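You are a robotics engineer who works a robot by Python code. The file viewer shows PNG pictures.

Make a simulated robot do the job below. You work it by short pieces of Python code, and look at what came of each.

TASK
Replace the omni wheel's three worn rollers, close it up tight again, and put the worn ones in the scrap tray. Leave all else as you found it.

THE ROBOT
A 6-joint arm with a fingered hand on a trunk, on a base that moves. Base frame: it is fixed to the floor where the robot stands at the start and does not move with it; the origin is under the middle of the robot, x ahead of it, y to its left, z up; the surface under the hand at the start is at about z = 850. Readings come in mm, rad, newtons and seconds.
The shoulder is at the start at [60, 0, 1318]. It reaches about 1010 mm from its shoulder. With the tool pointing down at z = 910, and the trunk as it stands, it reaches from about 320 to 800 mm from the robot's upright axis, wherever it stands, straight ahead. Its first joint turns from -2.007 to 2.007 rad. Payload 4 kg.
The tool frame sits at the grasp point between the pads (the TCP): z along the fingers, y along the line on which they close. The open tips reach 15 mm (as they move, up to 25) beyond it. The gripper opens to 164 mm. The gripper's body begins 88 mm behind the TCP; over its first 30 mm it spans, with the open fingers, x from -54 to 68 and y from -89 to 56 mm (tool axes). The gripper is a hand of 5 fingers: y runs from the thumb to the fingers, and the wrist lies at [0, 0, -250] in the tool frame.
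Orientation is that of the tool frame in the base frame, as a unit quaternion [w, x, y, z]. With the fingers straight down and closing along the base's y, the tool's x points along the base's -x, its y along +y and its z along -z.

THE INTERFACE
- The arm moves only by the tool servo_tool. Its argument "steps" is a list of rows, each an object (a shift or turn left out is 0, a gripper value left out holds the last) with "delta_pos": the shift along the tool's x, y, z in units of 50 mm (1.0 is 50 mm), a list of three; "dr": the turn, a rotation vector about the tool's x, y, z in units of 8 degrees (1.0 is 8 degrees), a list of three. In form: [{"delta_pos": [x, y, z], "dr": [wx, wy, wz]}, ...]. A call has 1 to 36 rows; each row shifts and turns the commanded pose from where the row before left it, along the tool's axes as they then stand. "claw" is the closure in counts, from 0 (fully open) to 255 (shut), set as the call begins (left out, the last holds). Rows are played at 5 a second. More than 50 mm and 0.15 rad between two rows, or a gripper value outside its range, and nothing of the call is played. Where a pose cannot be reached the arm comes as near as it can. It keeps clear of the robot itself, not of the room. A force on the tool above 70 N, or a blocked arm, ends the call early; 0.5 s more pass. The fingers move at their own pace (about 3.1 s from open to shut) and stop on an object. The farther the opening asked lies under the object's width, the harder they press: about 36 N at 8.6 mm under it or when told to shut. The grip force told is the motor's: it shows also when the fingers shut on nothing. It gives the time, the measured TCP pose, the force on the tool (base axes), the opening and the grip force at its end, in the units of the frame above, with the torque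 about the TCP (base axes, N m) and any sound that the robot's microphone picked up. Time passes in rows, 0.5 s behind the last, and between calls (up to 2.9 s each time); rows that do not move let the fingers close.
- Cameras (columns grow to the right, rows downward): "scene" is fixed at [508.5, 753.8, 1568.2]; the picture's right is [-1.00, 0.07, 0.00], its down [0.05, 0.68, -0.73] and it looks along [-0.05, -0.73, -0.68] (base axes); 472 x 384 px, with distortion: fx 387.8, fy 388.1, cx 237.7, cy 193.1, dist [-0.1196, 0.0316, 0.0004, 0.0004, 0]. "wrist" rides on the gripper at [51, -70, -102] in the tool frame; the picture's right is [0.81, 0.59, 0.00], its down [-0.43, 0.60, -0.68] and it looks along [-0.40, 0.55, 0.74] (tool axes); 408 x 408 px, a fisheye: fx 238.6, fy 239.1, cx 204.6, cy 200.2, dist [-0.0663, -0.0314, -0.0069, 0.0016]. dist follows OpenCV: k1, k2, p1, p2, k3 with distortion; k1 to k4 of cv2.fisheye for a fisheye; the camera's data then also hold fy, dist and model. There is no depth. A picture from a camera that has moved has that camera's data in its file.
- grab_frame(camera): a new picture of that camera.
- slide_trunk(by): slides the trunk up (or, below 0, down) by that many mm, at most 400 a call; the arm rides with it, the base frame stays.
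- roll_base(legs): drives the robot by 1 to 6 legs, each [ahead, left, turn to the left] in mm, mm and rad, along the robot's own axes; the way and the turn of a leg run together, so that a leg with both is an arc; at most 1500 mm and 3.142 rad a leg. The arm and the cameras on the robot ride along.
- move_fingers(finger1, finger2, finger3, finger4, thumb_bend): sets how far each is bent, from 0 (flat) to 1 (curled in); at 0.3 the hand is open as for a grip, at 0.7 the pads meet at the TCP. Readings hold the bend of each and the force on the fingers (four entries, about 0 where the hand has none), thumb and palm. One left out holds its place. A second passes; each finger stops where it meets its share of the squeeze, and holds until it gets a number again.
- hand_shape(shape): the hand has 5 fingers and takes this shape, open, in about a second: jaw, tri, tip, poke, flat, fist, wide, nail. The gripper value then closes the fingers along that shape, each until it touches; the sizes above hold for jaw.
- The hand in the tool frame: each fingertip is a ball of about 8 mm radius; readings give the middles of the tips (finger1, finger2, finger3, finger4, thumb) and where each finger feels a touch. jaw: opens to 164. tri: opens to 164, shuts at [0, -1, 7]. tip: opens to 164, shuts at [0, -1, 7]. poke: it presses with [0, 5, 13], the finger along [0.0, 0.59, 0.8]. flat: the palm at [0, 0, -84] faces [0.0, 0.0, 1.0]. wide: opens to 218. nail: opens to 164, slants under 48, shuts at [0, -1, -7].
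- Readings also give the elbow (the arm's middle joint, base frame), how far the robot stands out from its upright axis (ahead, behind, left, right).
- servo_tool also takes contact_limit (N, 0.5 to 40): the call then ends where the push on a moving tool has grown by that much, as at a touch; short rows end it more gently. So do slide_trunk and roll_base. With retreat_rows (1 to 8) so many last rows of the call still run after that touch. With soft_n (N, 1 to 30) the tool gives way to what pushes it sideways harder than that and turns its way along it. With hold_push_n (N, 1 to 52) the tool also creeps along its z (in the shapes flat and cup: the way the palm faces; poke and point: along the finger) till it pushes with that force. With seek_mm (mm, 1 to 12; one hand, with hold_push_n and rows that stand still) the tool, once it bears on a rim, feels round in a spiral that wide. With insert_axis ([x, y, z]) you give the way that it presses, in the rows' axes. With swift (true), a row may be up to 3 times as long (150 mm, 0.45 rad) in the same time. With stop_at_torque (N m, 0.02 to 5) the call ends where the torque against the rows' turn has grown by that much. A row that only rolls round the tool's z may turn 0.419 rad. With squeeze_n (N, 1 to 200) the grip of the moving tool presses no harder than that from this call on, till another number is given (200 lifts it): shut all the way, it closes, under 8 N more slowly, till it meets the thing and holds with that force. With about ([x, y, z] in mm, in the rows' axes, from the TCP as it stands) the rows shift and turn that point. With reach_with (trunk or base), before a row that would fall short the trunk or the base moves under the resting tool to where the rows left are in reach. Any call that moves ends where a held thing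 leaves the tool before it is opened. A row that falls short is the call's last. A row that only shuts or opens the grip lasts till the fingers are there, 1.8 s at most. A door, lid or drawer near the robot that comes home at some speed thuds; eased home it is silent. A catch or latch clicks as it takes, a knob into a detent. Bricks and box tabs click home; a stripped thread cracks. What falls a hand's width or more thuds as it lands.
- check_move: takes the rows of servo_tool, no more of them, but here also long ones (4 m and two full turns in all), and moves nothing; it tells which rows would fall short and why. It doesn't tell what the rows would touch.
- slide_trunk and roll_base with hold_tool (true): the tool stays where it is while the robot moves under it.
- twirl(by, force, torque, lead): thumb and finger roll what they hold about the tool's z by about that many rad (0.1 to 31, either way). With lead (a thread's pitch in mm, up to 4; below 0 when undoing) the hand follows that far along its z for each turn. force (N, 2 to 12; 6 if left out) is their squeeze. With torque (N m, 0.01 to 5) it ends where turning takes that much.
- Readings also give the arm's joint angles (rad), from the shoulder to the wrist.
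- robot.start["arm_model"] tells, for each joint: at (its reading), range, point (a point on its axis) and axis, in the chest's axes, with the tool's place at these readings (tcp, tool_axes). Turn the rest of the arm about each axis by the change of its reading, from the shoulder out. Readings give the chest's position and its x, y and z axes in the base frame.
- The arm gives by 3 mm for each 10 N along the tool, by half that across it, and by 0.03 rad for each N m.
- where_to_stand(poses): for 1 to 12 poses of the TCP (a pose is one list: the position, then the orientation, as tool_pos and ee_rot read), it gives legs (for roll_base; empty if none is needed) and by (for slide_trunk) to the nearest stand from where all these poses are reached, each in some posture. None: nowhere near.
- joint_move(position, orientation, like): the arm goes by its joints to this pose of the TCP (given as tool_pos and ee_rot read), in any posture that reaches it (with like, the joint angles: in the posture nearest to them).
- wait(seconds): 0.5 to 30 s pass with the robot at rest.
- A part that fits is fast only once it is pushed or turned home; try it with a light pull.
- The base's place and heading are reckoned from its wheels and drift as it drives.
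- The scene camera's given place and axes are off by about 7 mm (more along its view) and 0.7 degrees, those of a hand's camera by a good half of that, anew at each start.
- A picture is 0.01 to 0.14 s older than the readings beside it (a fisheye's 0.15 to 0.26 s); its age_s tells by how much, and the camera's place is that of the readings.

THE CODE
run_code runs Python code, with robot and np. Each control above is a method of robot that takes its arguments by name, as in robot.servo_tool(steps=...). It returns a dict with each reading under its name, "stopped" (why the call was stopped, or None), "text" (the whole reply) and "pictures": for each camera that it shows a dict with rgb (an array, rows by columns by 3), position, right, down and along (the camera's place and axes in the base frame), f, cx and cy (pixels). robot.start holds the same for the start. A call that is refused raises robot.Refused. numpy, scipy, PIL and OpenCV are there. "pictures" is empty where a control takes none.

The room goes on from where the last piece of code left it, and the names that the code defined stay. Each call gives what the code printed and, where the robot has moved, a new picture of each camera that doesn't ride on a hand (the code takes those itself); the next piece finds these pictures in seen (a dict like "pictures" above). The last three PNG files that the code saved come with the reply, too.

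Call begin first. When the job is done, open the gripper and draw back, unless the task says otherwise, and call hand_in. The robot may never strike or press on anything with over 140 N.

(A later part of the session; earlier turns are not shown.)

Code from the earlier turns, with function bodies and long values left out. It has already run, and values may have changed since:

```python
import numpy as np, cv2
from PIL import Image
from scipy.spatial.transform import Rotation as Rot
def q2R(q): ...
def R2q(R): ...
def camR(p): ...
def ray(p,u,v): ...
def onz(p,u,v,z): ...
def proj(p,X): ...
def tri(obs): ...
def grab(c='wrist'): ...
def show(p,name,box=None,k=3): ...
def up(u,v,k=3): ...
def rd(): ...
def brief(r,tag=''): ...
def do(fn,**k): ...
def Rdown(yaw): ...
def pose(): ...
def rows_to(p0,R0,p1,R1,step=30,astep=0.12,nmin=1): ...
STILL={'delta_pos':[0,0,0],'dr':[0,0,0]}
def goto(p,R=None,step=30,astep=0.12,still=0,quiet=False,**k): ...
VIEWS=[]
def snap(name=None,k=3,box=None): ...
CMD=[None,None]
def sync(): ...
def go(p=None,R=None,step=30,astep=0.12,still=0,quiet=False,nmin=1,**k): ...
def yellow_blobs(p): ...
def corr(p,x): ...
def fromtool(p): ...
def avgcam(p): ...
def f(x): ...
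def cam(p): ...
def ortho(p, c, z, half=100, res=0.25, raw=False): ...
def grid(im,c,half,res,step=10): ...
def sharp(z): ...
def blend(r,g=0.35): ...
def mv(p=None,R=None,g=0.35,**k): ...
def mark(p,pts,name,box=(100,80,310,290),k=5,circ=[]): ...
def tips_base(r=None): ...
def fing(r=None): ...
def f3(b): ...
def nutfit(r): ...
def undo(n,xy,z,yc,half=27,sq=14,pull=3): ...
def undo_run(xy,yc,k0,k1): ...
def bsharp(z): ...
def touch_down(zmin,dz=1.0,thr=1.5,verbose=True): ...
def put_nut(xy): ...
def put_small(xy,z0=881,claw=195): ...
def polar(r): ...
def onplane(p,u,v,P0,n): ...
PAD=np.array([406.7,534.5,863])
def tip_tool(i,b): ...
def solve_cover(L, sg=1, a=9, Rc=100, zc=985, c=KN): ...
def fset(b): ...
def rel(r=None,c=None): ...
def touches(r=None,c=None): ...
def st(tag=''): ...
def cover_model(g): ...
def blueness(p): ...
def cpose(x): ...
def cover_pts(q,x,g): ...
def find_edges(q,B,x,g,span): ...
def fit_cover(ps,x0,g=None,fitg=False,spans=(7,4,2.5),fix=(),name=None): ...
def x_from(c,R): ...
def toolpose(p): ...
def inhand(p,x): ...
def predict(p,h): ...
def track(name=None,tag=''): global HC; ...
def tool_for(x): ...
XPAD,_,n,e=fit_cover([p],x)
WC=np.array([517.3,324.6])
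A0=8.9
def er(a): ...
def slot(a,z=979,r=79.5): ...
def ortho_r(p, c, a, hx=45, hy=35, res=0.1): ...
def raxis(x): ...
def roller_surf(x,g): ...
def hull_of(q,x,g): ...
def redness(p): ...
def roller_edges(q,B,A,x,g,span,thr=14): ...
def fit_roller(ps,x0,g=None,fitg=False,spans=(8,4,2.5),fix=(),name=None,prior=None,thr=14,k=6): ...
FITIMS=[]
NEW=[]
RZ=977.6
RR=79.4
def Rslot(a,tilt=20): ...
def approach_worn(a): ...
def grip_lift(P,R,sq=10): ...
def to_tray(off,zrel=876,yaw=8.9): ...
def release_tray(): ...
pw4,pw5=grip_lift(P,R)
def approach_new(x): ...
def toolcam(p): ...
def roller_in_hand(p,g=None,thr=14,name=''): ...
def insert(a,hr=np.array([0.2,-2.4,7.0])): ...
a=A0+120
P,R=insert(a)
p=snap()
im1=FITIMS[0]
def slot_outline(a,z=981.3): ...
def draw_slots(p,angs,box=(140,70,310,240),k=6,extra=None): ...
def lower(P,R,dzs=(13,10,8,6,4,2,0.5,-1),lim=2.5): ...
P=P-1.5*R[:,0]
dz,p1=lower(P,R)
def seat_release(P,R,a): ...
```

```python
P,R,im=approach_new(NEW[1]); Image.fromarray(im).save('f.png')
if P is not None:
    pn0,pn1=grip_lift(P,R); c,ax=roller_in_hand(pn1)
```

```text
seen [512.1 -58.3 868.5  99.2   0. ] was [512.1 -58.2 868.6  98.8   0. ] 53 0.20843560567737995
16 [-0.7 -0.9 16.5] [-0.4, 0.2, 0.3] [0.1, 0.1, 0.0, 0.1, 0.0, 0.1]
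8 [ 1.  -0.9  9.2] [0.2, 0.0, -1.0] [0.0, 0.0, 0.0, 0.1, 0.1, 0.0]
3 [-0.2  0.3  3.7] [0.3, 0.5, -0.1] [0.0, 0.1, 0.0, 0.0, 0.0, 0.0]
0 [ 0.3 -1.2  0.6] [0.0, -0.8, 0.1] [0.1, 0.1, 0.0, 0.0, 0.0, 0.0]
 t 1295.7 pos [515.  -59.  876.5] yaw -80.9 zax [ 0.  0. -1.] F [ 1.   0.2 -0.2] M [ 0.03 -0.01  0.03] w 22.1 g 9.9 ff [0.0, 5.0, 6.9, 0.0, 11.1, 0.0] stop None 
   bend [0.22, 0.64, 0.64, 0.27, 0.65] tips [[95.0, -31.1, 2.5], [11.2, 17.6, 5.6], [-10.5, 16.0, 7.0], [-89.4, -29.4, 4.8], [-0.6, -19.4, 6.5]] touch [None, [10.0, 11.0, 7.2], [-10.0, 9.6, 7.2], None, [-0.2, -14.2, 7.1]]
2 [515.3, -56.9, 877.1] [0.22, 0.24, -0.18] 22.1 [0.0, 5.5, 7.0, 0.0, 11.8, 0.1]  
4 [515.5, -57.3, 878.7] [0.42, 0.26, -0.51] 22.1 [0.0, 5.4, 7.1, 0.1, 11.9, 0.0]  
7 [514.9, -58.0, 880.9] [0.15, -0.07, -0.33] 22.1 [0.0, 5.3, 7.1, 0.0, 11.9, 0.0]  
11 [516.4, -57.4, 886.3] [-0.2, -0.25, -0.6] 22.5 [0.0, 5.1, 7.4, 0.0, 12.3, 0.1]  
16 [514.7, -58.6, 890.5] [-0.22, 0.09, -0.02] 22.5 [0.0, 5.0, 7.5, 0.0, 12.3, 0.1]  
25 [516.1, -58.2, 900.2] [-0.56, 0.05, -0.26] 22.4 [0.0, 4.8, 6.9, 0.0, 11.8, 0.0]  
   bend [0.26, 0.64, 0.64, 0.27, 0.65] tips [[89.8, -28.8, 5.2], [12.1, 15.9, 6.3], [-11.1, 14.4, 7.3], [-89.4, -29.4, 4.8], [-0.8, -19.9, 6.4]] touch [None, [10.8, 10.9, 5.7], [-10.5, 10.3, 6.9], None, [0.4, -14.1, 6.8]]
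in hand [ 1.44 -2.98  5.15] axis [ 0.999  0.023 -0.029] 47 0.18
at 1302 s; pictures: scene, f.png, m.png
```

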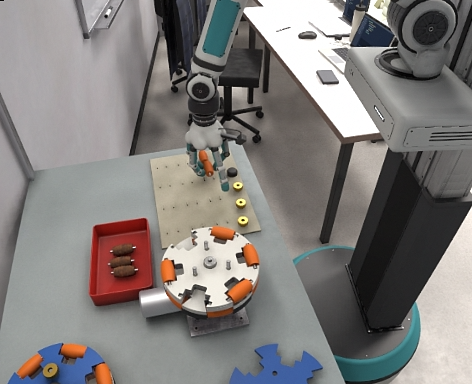

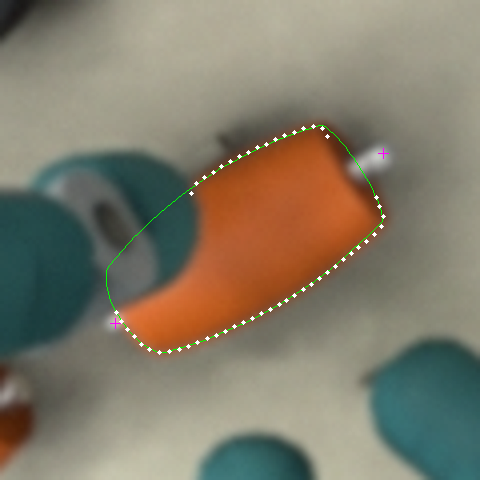

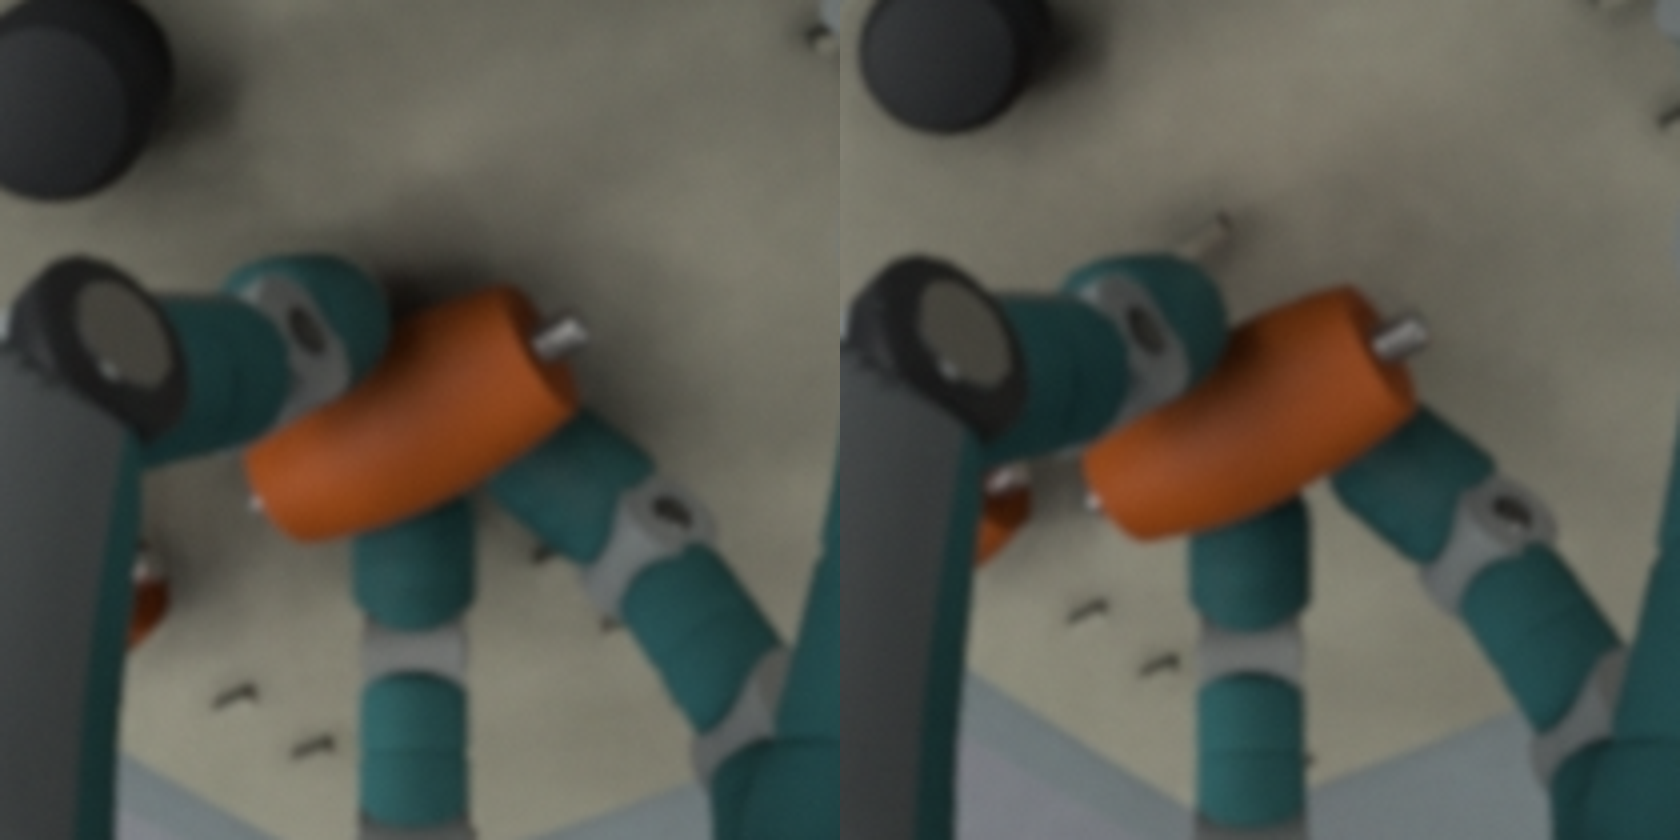

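```python
def hover_slot(a,hr,dyaw=0):
    R=Rslot(a)@Rot.from_rotvec([0,0,-dyaw]).as_matrix(); P=slot(a,RZ,RR)-R@np.array(hr)
    mv([CMD[0][0],CMD[0][1],1060],None,step=15,quiet=True)
    mv([P[0],P[1],1060],R,step=15,quiet=True)
    mv(P+[0,0,35],R,step=8,quiet=True)
    mv(P+[0,0,25],R,step=4,quiet=True,g=0.25)
    mv(P+[0,0,20],R,step=4,quiet=True,g=0.2)
    mv(P+[0,0,16],R,step=4,quiet=True,g=0.2)
    p0=snap(); roller_in_hand(p0)
    return P,R,p0
a=A0+60
P,R,p0=hover_slot(a,[1.7,-2.6,6.0],0.02)
dz,p1=lower(P,R,dzs=(13,10,8,6,4,2,0.5))
Image.fromarray(np.hstack([draw_slots(p0,[a],k=5),draw_slots(p1,[],k=5)])).save('m.png')
```

```text
in hand [ 1.56 -3.1   4.39] axis [ 0.996 -0.045 -0.075] 45 0.22
13 [ 1.3  0.3 14.2] Fz -0.64 Fx(tool) 0.33 Frad 0.03 22.3 [0.1, 5.4, 6.9, 0.1, 11.9, 0.1]  
10 [ 0.9 -0.2 10.9] Fz -0.42 Fx(tool) -0.13 Frad 0.09 22.7 [0.1, 5.1, 7.2, 0.1, 11.8, 0.0]  
8 [-0.8 -0.5  7.6] Fz -0.4 Fx(tool) 0.03 Frad -0.01 22.6 [0.0, 5.0, 7.0, 0.0, 11.4, 0.0]  
6 [-0.5 -0.2  5.4] Fz -0.53 Fx(tool) 0.17 Frad 0.06 22.6 [0.0, 4.9, 7.1, 0.1, 11.7, 0.0]  
4 [0.8 1.5 4.5] Fz -0.04 Fx(tool) 0.16 Frad -0.56 22.6 [0.1, 4.8, 7.1, 0.1, 11.8, 0.1]  
2 [0.8 0.3 2.7] Fz -0.47 Fx(tool) 0.03 Frad -0.06 22.6 [0.1, 4.8, 7.1, 0.0, 11.7, 0.0]  
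0.5 [1.4 1.3 0.3] Fz -0.69 Fx(tool) 0.31 Frad -0.22 22.6 [0.0, 4.6, 7.2, 0.0, 11.6, 0.0]  
in hand [ 0.75 -3.14  4.64] axis [ 0.99  -0.071 -0.12 ] 41 0.14
at 1322 s; pictures: scene, m.png
```

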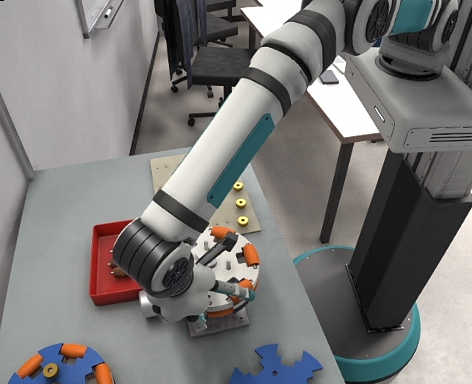

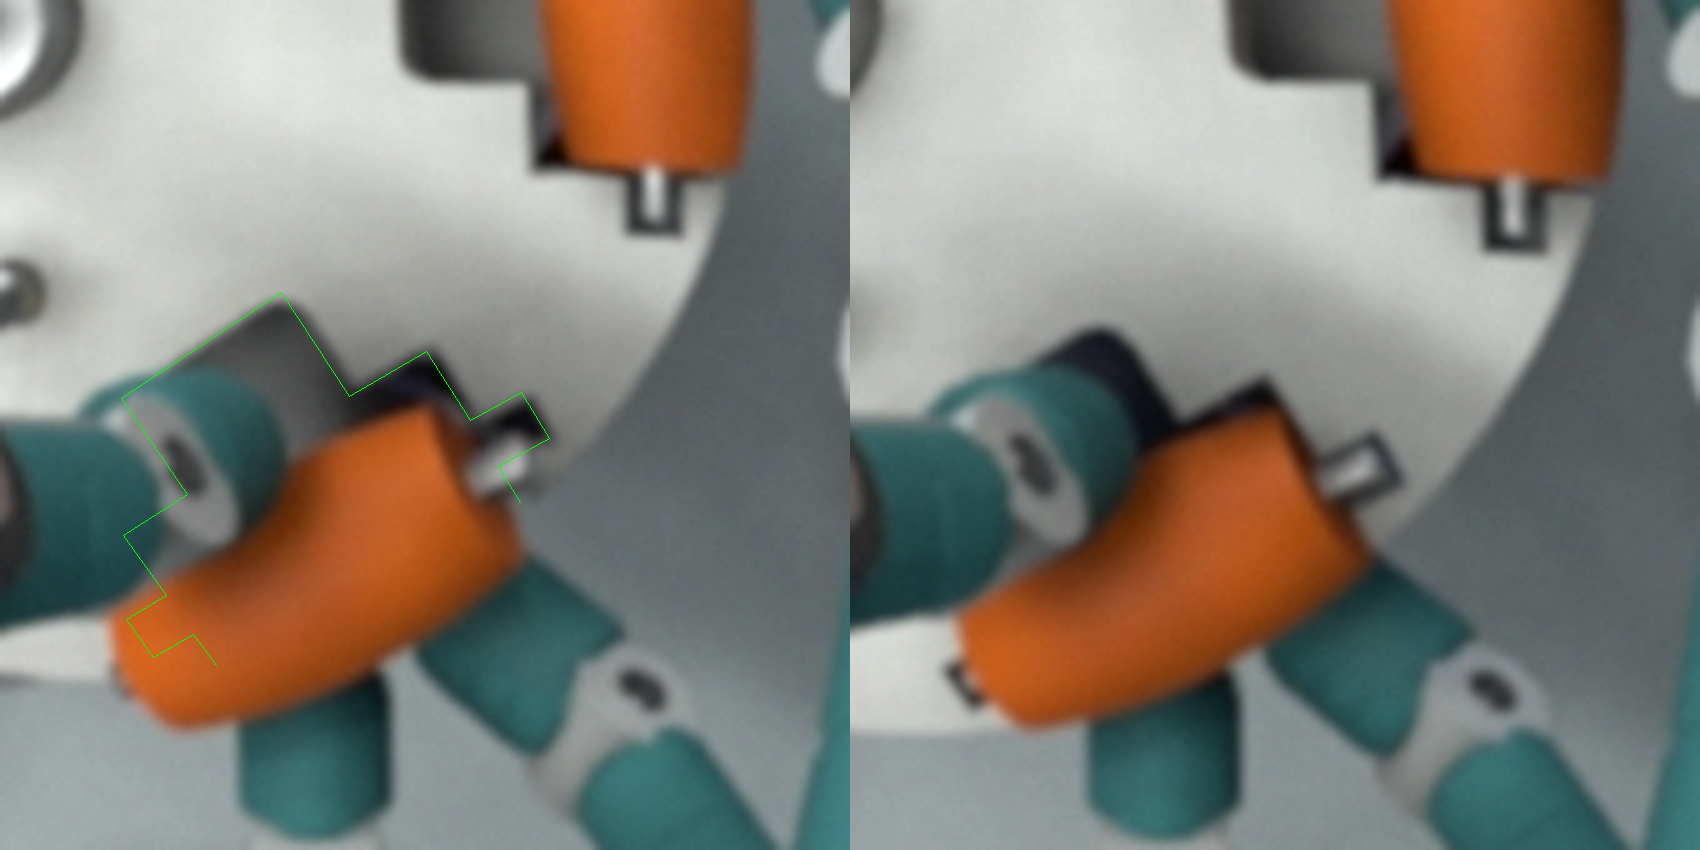

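```python
def seat_release(P,R,a):
    dz,_=lower(P,R,dzs=(-0.7,-1.8,-3),lim=1.0)
    go(CMD[0]+[0,0,0.8],None,quiet=True)
    r=do('servo_tool',steps=[STILL]*4,claw=203); brief(r)
    P1=CMD[0].copy()
    for d in (4,9,16,30):
        r=go(P1-R[:,2]*d,R,step=4,still=1,quiet=True); print(d,r['contact_force'],r['finger forces'],r['stopped'] or '')
    o=R@np.array([-8,-14,0.])
    mv(P1-R[:,2]*36+o,R,step=10,quiet=True)
    p=snap(); x,_,n,e=fit_roller([p],np.r_[slot(a,RZ,RR),a+90,0],spans=(4,2.5),fix=(2,4)); d=x[:3]-np.r_[WC,0]; print('seated r %.2f t %.2f yaw %.1f'%(d@er(a),d@er(a+90),x[3]-a-90),n,e)
    Image.fromarray(draw_slots(p,[],box=(110,50,310,250),k=4)).save('s.png')
    mv([CMD[0][0],CMD[0][1],1060],None,step=15,quiet=True)
seat_release(P,R,a)
P,R,im=approach_new(NEW[0]); Image.fromarray(im).save('f.png')
if P is not None:
    pn0,pn1=grip_lift(P,R); c,ax=roller_in_hand(pn1)
```

```text
-0.7 [-1.6 -0.2  1.8] Fz 1.62 Fx(tool) 0.01 Frad 0.36 22.6 [0.0, 4.6, 9.4, 0.1, 12.2, 0.0]  
in hand [ 0.62 -3.23  4.54] axis [ 0.987 -0.082 -0.136] 40 0.13
 t 1325.7 pos [548.9 402.7 983.3] yaw -19.9 zax [-0.122 -0.32  -0.939] F [-0.7 -0.1  0.8] M [-0.01 -0.01  0.  ] w 32.8 g 0.0 ff [0.0, 0.0, 0.0, 0.0, 0.0, 0.1] stop None 
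4 [0.3, 0.3, -0.3] [0.0, 0.0, 0.0, 0.1, 0.1, 0.0] 
9 [0.4, -0.3, 1.1] [0.1, 0.1, 0.0, 0.1, 0.1, 0.1] 
16 [0.3, -0.3, 0.1] [0.0, 0.1, 0.0, 0.1, 0.0, 0.0] 
30 [-0.1, 0.0, -0.1] [0.1, 0.0, 0.0, 0.0, 0.1, 0.0] 
seated r 79.46 t -0.98 yaw -0.7 69 0.2527323439215685
seen [ 527.3 -142.6  868.5   99.1    0. ] was [ 525.5 -142.   868.9   98.5    0. ] 55 0.2504631492539602
16 [-0.1 -0.7 14.4] [0.2, 0.5, -0.6] [0.0, 0.1, 0.1, 0.0, 0.0, 0.0]
8 [-1.6 -0.8  8.2] [0.3, 0.1, -0.5] [0.1, 0.0, 0.0, 0.0, 0.1, 0.0]
3 [-0.9 -1.3  3.9] [0.7, -0.6, -0.3] [0.0, 0.0, 0.0, 0.0, 0.0, 0.0]
0 [-0.4  0.7 -0.4] [0.8, 0.3, 0.8] [0.0, 0.1, 0.0, 0.0, 0.0, 0.0]
 t 1347.2 pos [ 529.1 -141.7  876. ] yaw -81.5 zax [ 0.001  0.004 -1.   ] F [0.1 0.1 0.4] M [ 0.    0.03 -0.02] w 24.2 g 10.4 ff [0.0, 6.1, 4.9, 0.0, 10.2, 0.0] stop None 
   bend [0.27, 0.64, 0.64, 0.2, 0.64] tips [[89.5, -28.6, 3.8], [11.1, 15.9, 7.1], [-12.0, 15.7, 6.0], [-95.1, -31.3, 2.5], [-0.2, -19.9, 6.7]] touch [None, [9.4, 9.9, 7.0], [-11.2, 9.8, 5.7], None, [-0.5, -13.9, 5.9]]
2 [527.5, -143.0, 877.1] [0.23, -0.04, -0.31] 23.7 [0.0, 5.7, 5.2, 0.0, 10.6, 0.1]  
4 [528.5, -142.2, 879.7] [-0.55, 0.09, -0.72] 23.7 [0.0, 5.6, 5.3, 0.1, 10.5, 0.0]  
7 [528.3, -142.2, 882.9] [0.29, -0.25, -0.23] 23.7 [0.0, 5.7, 5.3, 0.0, 10.5, 0.0]  
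11 [528.3, -141.7, 886.8] [0.15, -0.21, -0.74] 23.8 [0.1, 5.7, 5.4, 0.1, 10.7, 0.1]  
16 [527.2, -141.9, 893.1] [0.12, 0.19, -0.09] 24.4 [0.0, 5.9, 5.5, 0.0, 11.1, 0.0]  
25 [527.9, -141.4, 900.7] [-0.47, -0.28, 0.53] 24.4 [0.0, 5.9, 5.5, 0.0, 11.1, 0.0]  
   bend [0.27, 0.65, 0.65, 0.27, 0.64] tips [[89.5, -28.6, 3.8], [11.8, 14.9, 5.7], [-12.4, 14.5, 6.3], [-88.5, -29.5, 5.7], [-0.1, -20.3, 7.4]] touch [None, [10.6, 8.8, 7.4], [-10.5, 9.7, 6.1], None, [0.0, -15.2, 6.2]]
in hand [ 0.68 -3.58  5.09] axis [ 1.    -0.015  0.006] 48 0.16
at 1353 s; pictures: scene, s.png, f.png, m.png
```

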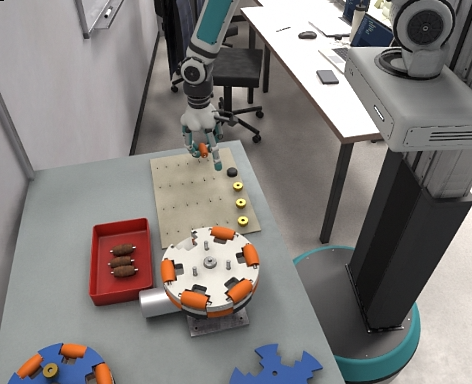

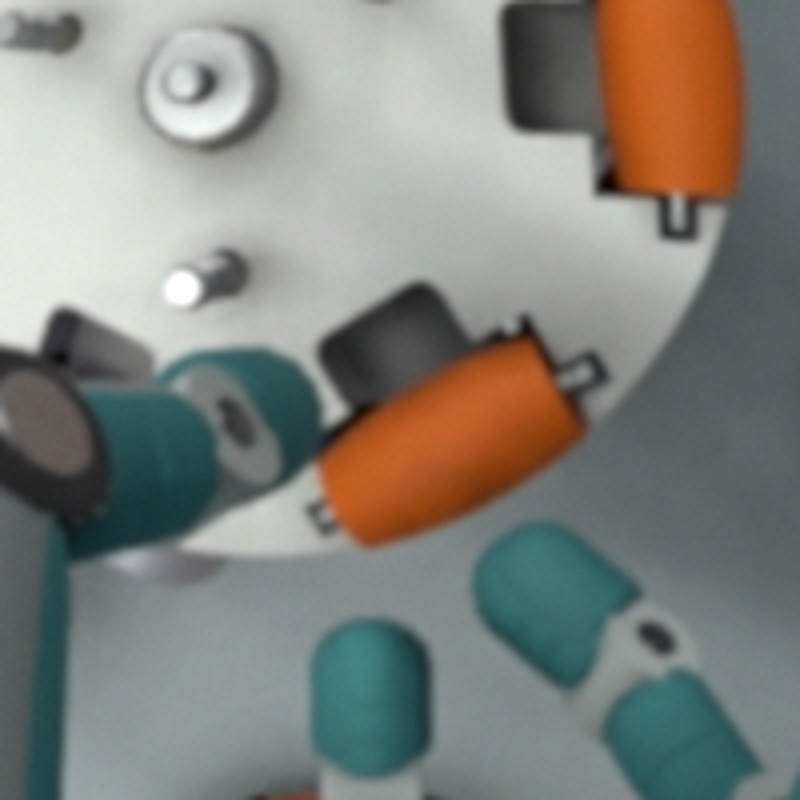

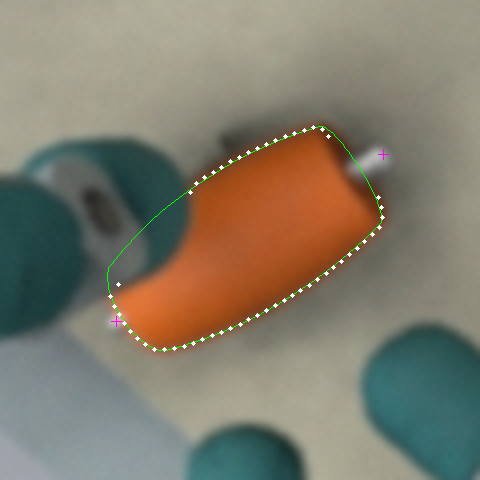

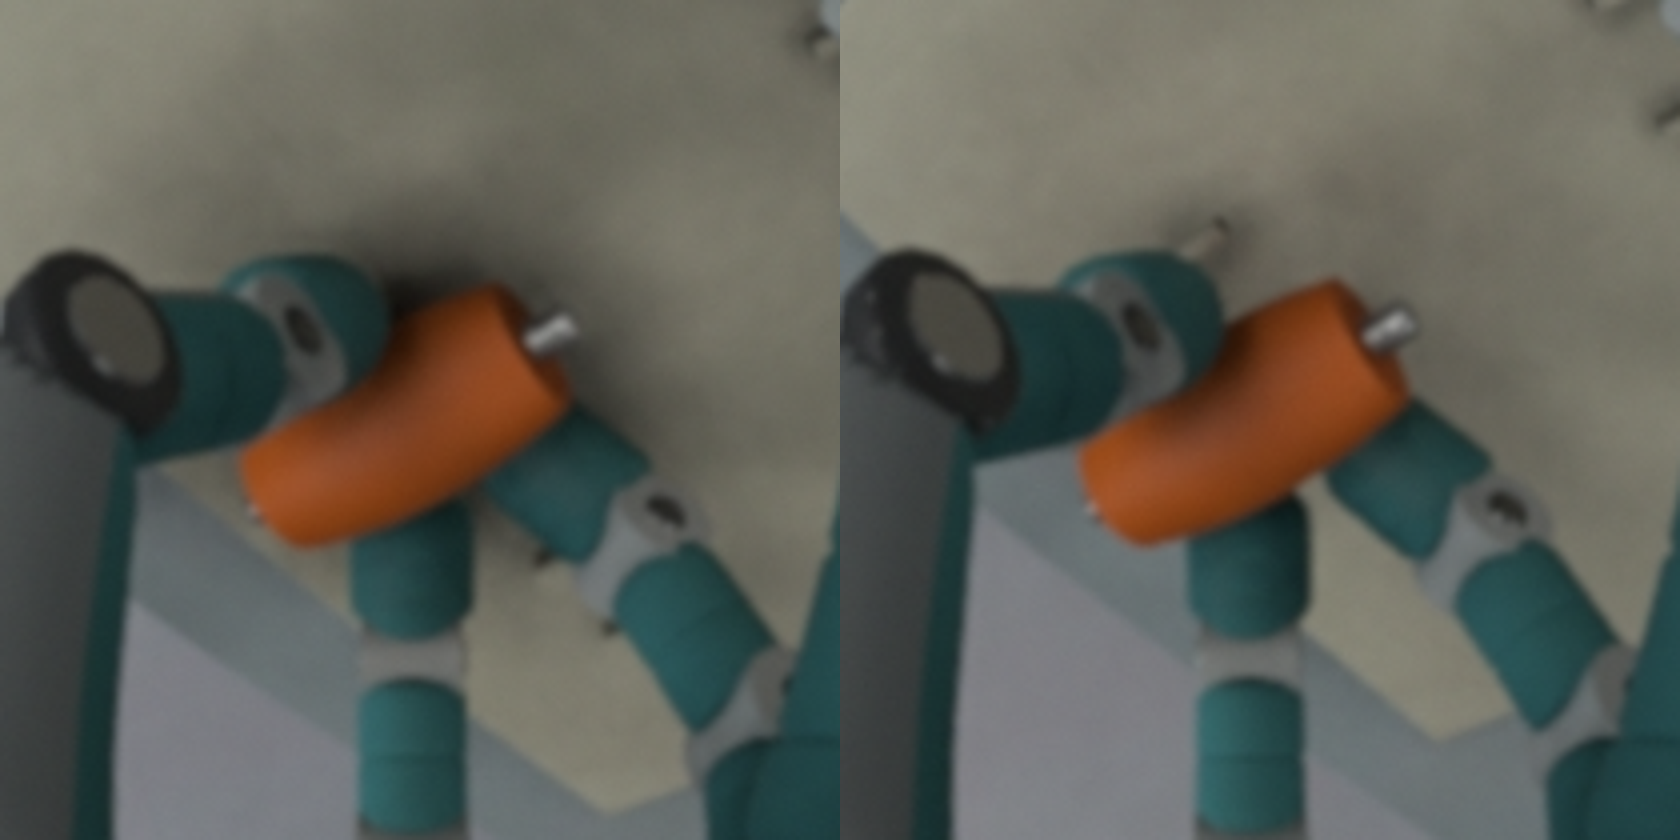

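```python
a=A0+300
P,R,p0=hover_slot(a,[0.6,-3.0,6.0],-0.01)
dz,p1=lower(P,R,dzs=(13,10,8,6,4,2,0.5))
Image.fromarray(np.hstack([draw_slots(p0,[a],k=5),draw_slots(p1,[],k=5)])).save('m.png')
```

```text
in hand [ 0.56 -2.89  5.05] axis [ 0.999 -0.042 -0.021] 45 0.16
13 [ 0.4 -0.3 13.4] Fz -0.51 Fx(tool) -0.04 Frad 0.23 24.2 [0.0, 5.7, 6.0, 0.1, 11.4, 0.1]  
10 [-0.5  0.6  9.5] Fz 1.56 Fx(tool) 0.44 Frad -0.29 24.2 [0.1, 5.4, 6.1, 0.1, 12.1, 0.0]  
8 [0.3 1.  8.6] Fz 3.18 Fx(tool) 0.74 Frad -0.93 24.4 [0.1, 5.1, 5.8, 0.0, 13.2, 0.1]  
in hand [-0.23 -2.21  6.43] axis [0.97  0.077 0.23 ] 52 0.29
at 1369 s; pictures: scene, m.png
```

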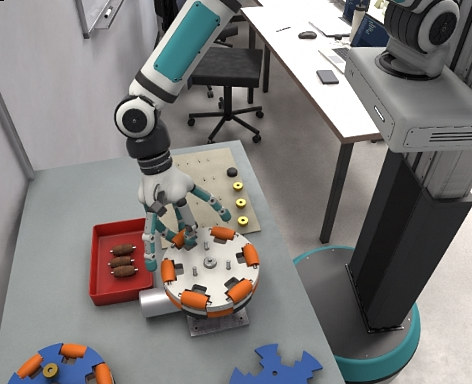

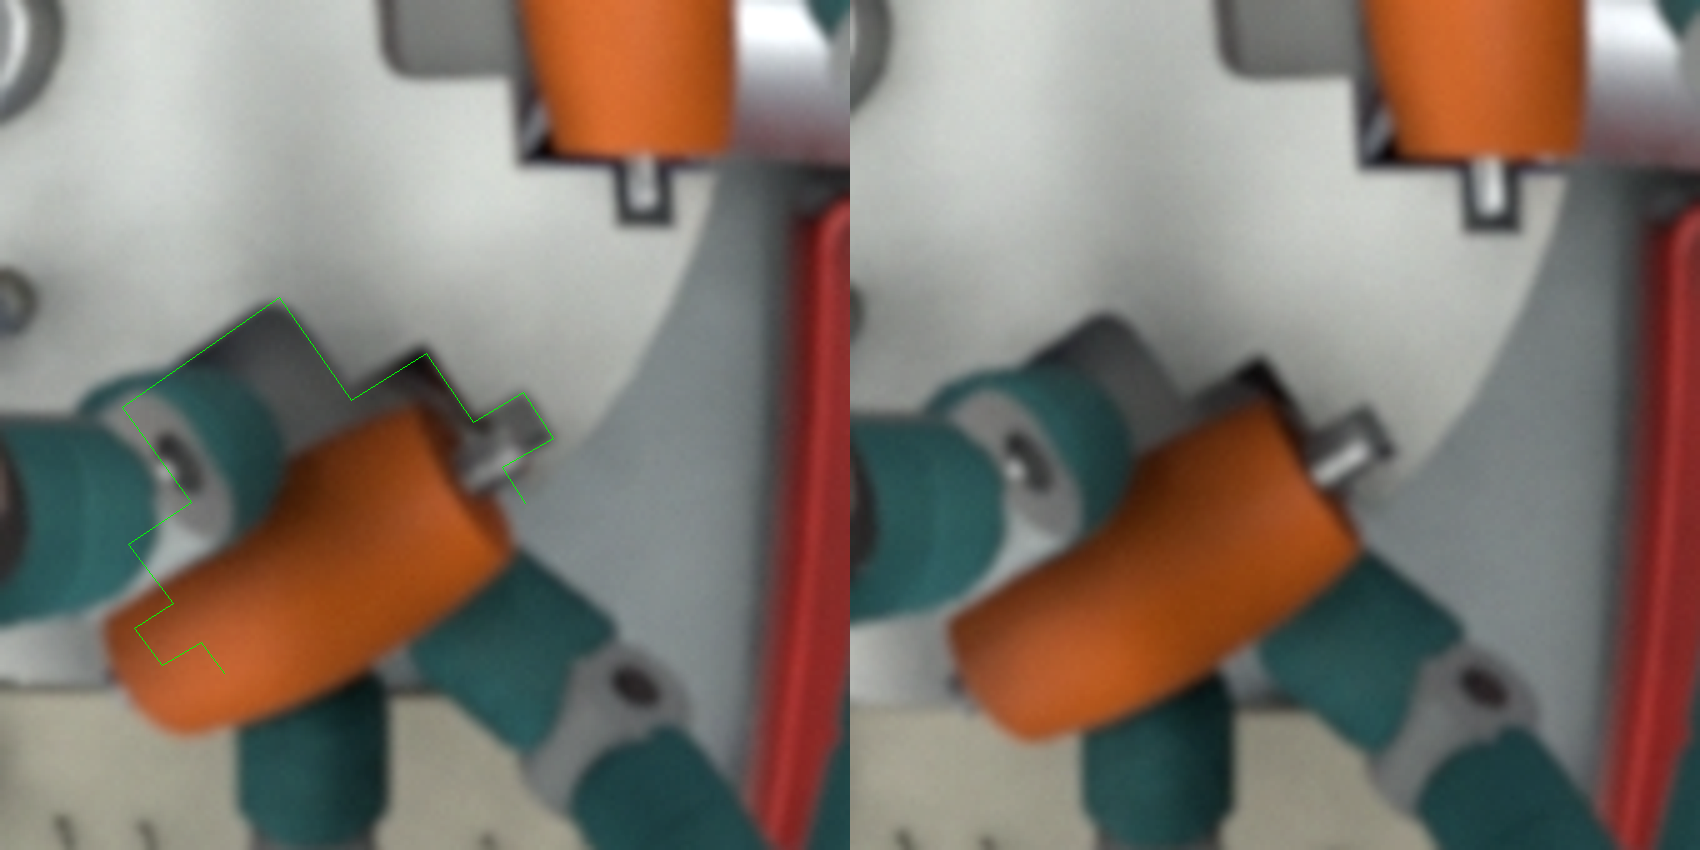

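```python
go(P+[0,0,16],R,step=4,still=1,quiet=True)
P=P+1.1*R[:,0]
go(P+[0,0,16],R,still=1,quiet=True); p0=snap(); roller_in_hand(p0)
dz,p1=lower(P,R,dzs=(13,10,8,6,4,2,0.5))
Image.fromarray(np.hstack([draw_slots(p0,[a],k=5),draw_slots(p1,[],k=5)])).save('m.png')
```

```text
in hand [ 0.31 -2.8   5.25] axis [ 0.999 -0.03  -0.01 ] 47 0.08
13 [ 0.1  0.2 12.5] Fz -0.17 Fx(tool) 0.46 Frad -0.22 24.0 [0.1, 6.1, 4.7, 0.1, 10.3, 0.0]  
10 [ 0.4 -1.  10.7] Fz 0.01 Fx(tool) 0.07 Frad -0.07 23.6 [0.0, 6.2, 4.7, 0.0, 10.4, 0.1]  
8 [ 0.  -0.5  7.4] Fz -0.14 Fx(tool) 0.37 Frad -0.53 23.6 [0.1, 6.2, 4.7, 0.1, 10.4, 0.1]  
6 [-0.4 -0.8  6.3] Fz -0.18 Fx(tool) -0.03 Frad 0.32 23.5 [0.0, 6.2, 4.6, 0.0, 10.5, 0.1]  
4 [0.8 0.3 4.9] Fz 0.26 Fx(tool) -0.31 Frad -0.30 23.5 [0.0, 6.4, 4.4, 0.0, 10.7, 0.0]  
2 [ 1.  -0.7  2.8] Fz 1.17 Fx(tool) -0.22 Frad -0.55 23.2 [0.0, 6.5, 4.6, 0.0, 11.3, 0.1]  
0.5 [ 1.2 -0.4  1.5] Fz 0.67 Fx(tool) 0.32 Frad -1.18 23.2 [0.0, 6.5, 4.4, 0.0, 11.4, 0.0]  
in hand [-2.93 -0.11 10.73] axis [0.977 0.07  0.199] 51 0.36
at 1376 s; pictures: scene, m.png
```

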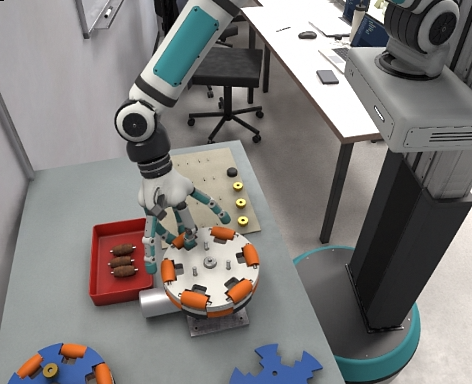

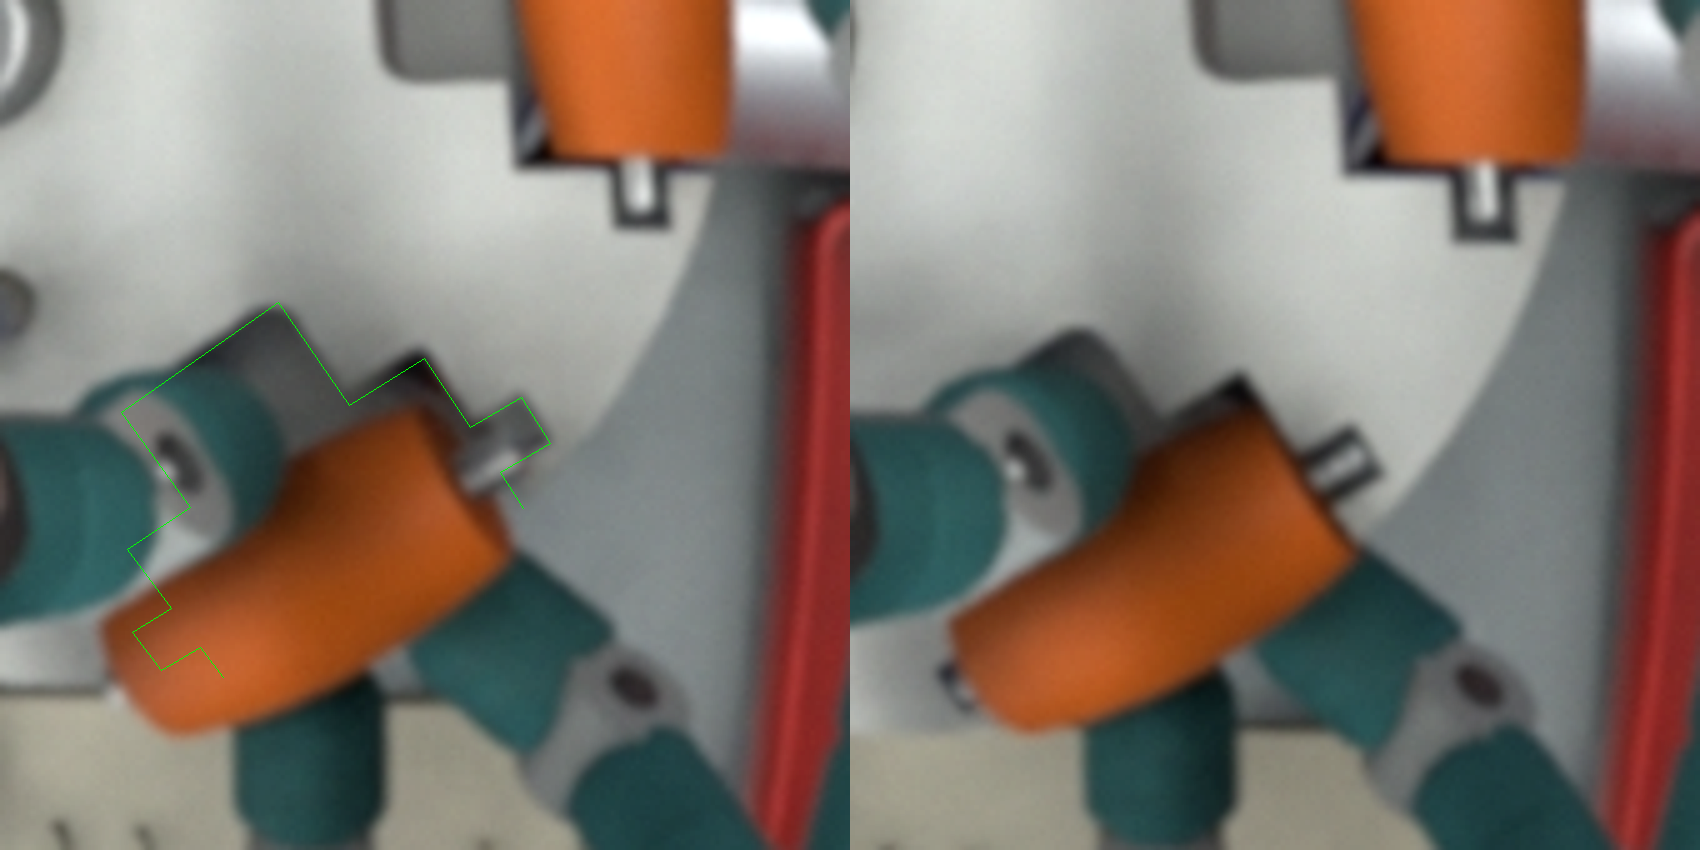

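```python
seat_release(P,R,a)
mv([WC[0],WC[1],1060],-150,quiet=True)
do('hand_shape',shape='jaw')
i0=len(VIEWS)
for yaw,off,z in [(-180,(-10,-15),1035),(-160,(15,20),1035),(-120,(-10,-15),1035),(-100,(15,20),1035),(-60,(-10,-15),1035),(-40,(15,20),1035),(0,(-10,-15),1035),(20,(15,20),1035),(60,(-10,-15),1035),(80,(15,20),1035)]:
    o=Rot.from_euler('z',yaw,degrees=True).apply([off[0],off[1],0])
    mv(np.r_[WC,z]+o,yaw,quiet=True); snap()
NV=list(range(i0,len(VIEWS)))
for k in range(6):
    a=A0+60*k
    x,g,n,e=fit_roller([VIEWS[i] for i in NV],np.r_[slot(a,RZ,RR),a+90,0],spans=(4,2.5)); d=x[:3]-np.r_[WC,0]; print(a,'r %.2f t %.2f z %.2f yaw %.1f pitch %.1f'%(d@er(a),d@er(a+90),x[2],x[3]-a-90,x[4]),n,e)
st_=np.array([ortho(VIEWS[i],WC,980,100,0.18) for i in NV])
Image.fromarray(np.clip(np.median(st_,0)*1.4,0,255).astype(np.uint8)).save('o.png')
mv([430,450,1080],-70,quiet=True)
show(grab('scene'),'s2.png',(140,205,290,345),7)
```

```text
-0.7 [0.3 0.3 0.6] Fz 0.85 Fx(tool) -0.16 Frad -1.01 23.2 [0.0, 6.9, 4.2, 0.0, 11.4, 0.1]  
in hand [-2.09 -2.83  5.76] axis [ 0.972 -0.151 -0.179] 44 0.17
 t 1379.7 pos [571.  259.7 982.6] yaw -141.6 zax [-0.215  0.269 -0.939] F [ 0.2  0.1 -0.6] M [-0.01  0.04  0.02] w 33.9 g 0.0 ff [0.1, 0.1, 0.0, 0.0, 0.0, 0.0] stop None 
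4 [0.5, -0.8, 0.9] [0.1, 0.0, 0.1, 0.0, 0.0, 0.0] 
9 [1.1, 0.9, 0.6] [0.0, 0.1, 0.0, 0.0, 0.0, 0.0] 
16 [1.1, -0.3, 0.7] [0.0, 0.0, 0.0, 0.1, 0.0, 0.0] 
30 [0.3, 0.2, 0.2] [0.0, 0.0, 0.0, 0.0, 0.0, 0.0] 
seated r 79.72 t -0.40 yaw -1.4 67 0.33513386276570145
8.9 r 79.76 t 0.04 z 976.63 yaw -0.2 pitch 0.9 410 0.3448088579992685
68.9 r 80.14 t -1.29 z 976.87 yaw -0.8 pitch -0.3 470 0.36953906890431654
128.9 r 80.49 t -0.32 z 977.10 yaw 0.4 pitch -0.1 412 0.5678425541746961
188.9 r 79.64 t -0.12 z 978.09 yaw -0.8 pitch -0.4 487 0.4435716046641289
248.9 r 79.21 t -0.51 z 977.24 yaw 0.5 pitch 1.2 454 0.360978819367368
308.9 r 79.79 t -0.13 z 977.53 yaw -0.2 pitch 1.6 429 0.48007646323691233
at 1411 s; pictures: scene, s.png, o.png, s2.png
```

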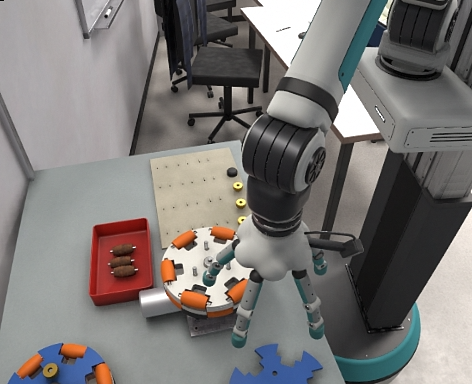

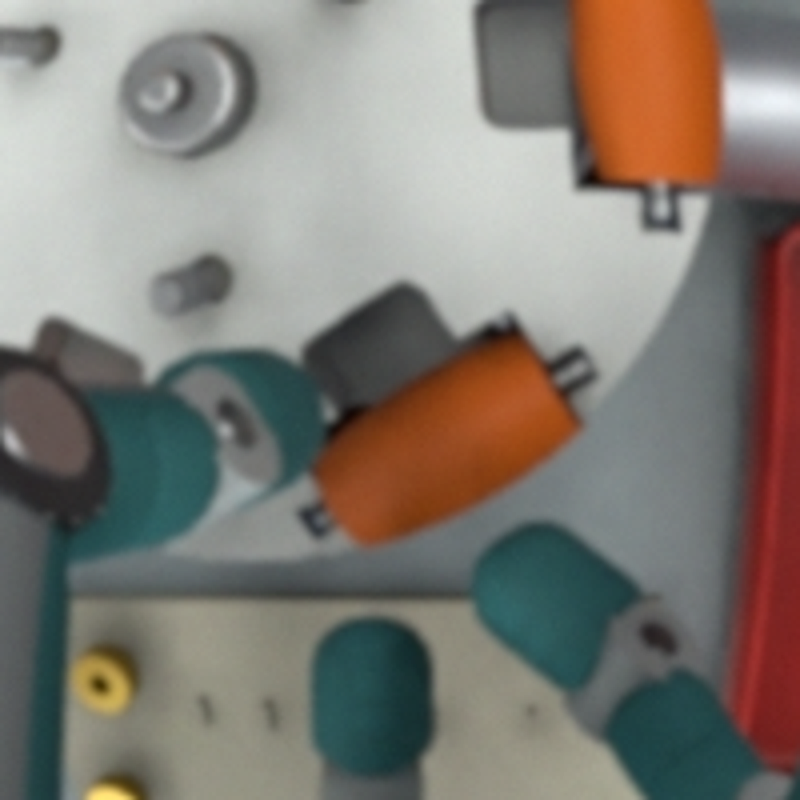

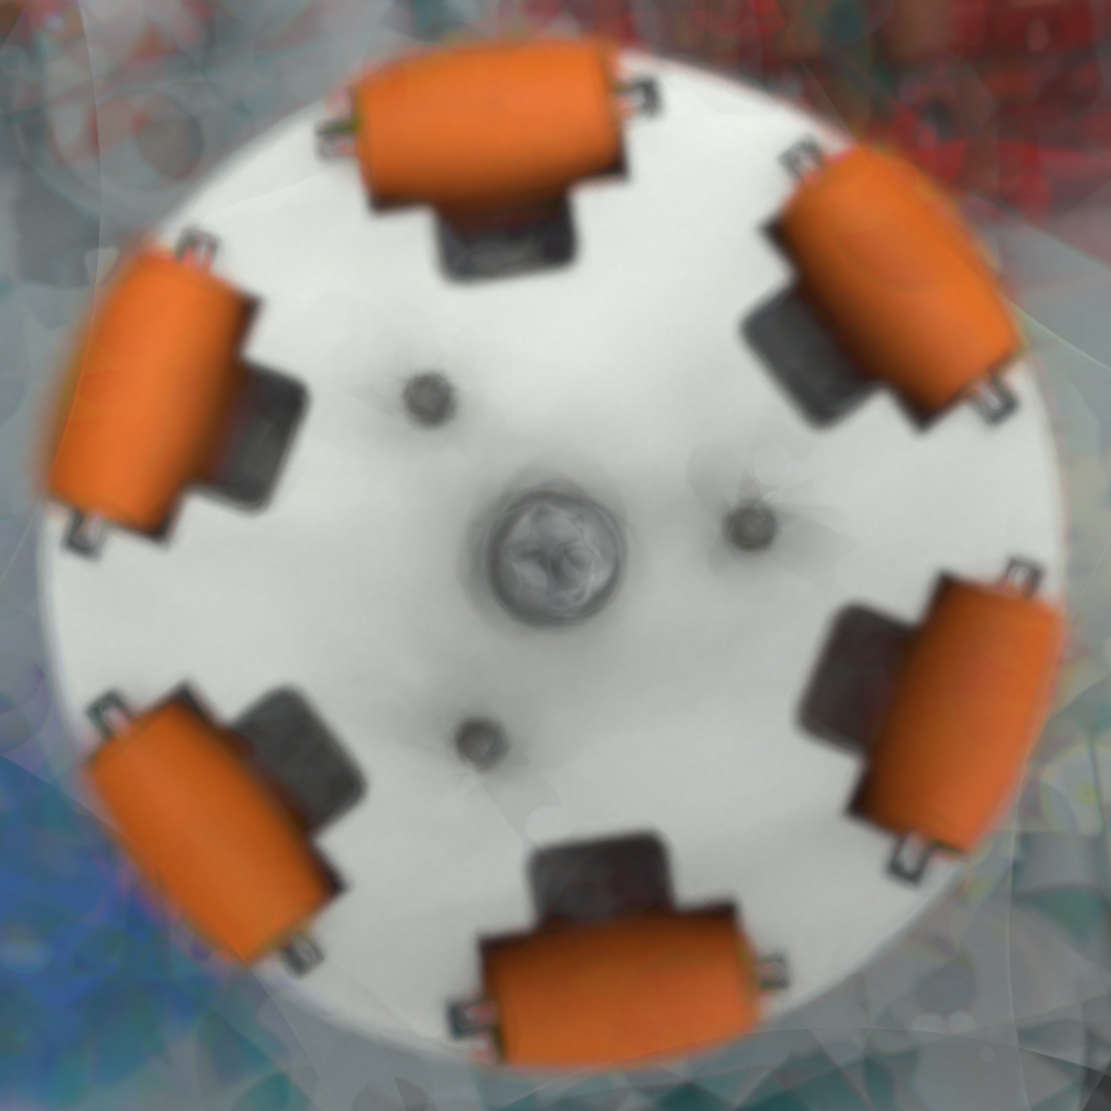

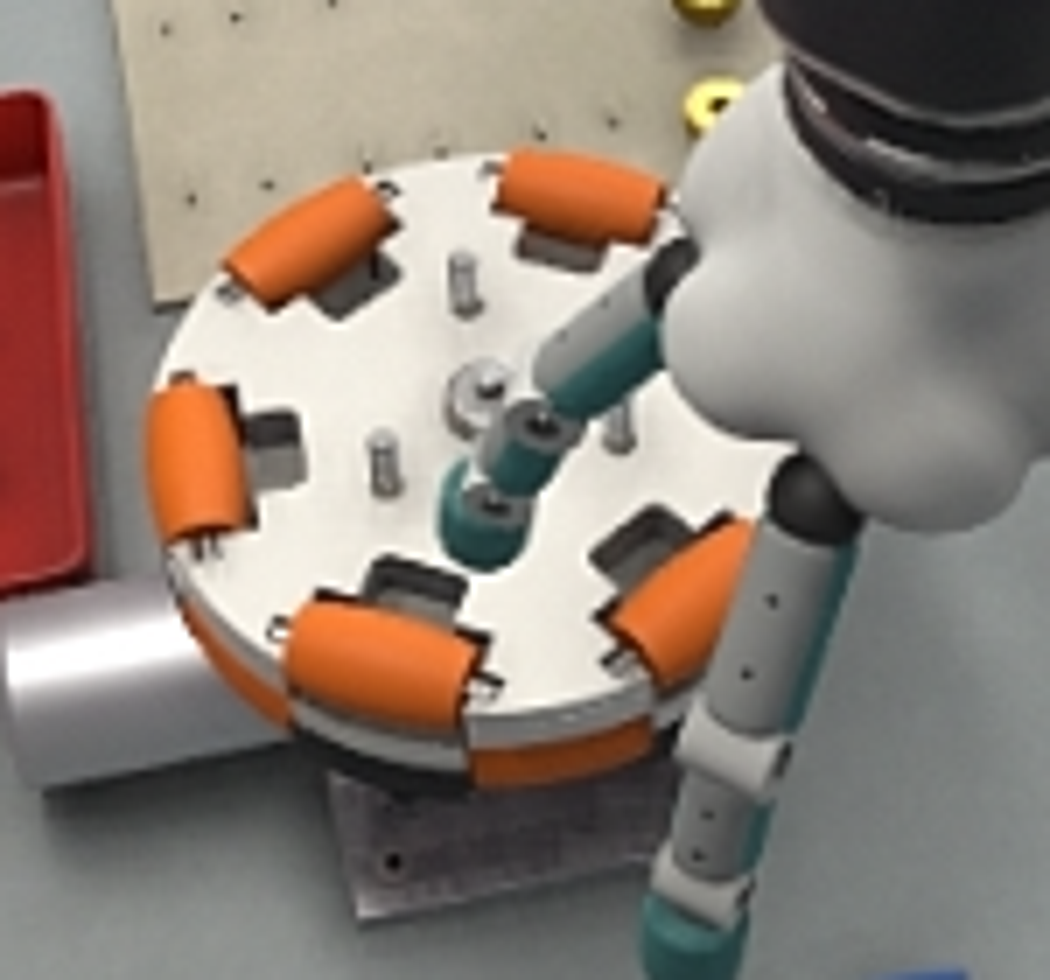

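```python
xg,RG2,_=solve_cover(219,1,10,101,871.1-5.5,c=np.array([406.7,534.4])); PG2=xg[:3].copy(); BG=xg[6:].copy(); print(PG2,BG)
mv([PG2[0],PG2[1],1040],RG2,quiet=True)
do('hand_shape',shape='wide'); do('servo_tool',steps=[STILL]*4,claw=0,squeeze_n=30)
fset(BG-0.065); fset(BG-0.065)
mv(PG2+[0,0,60],RG2,step=15,quiet=True)
mv(PG2+[0,0,30],RG2,step=10,quiet=True)
p=snap(); x1,_,n,e=fit_cover([p],XPAD); print(np.round(x1,3),n,e)
mv(PG2+[0,0,15],RG2,step=6,quiet=True)
mv(PG2+[0,0,6],RG2,step=3,quiet=True)
mv(PG2,RG2,step=2,still=2,g=0); rel(c=PAD)
p=snap(); x,_,n,e=fit_cover([p],XPAD,name='f.png'); HC=inhand(p,x); print(np.round(x,3),n,e,np.round(HC[0],1))
```

```text
[413.56323486 520.94571639 866.49583233] [0.16108751 0.30114819 0.20564478]
[406.545 534.266 870.952  -0.001  -0.006   8.824] 106 0.2946462373481305
cmd [413.6 520.9 866.5] t 1422.7 pos [414.  520.6 866.1] yaw -69.3 zax [ 0.036 -0.074 -0.997] F [-0.7  0.1 -0.2] M [-0.01  0.02 -0.02] w 118.8 g 0.1 ff [0.0, 0.1, 0.1, 0.1, 0.0, 0.0] stop None 
    r103.0 a130.5 z868.0 | r109.1 a49.7 z870.8 | r110.6 a338.9 z869.6 | r129.9 a275.6 z885.0 | r107.8 a208.7 z869.9
[406.841 534.679 870.797  -0.002  -0.003   8.95 ] 84 0.26554882196885055 [15.7 -1.  -5.4]
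at 1423 s; pictures: scene, f.png
```

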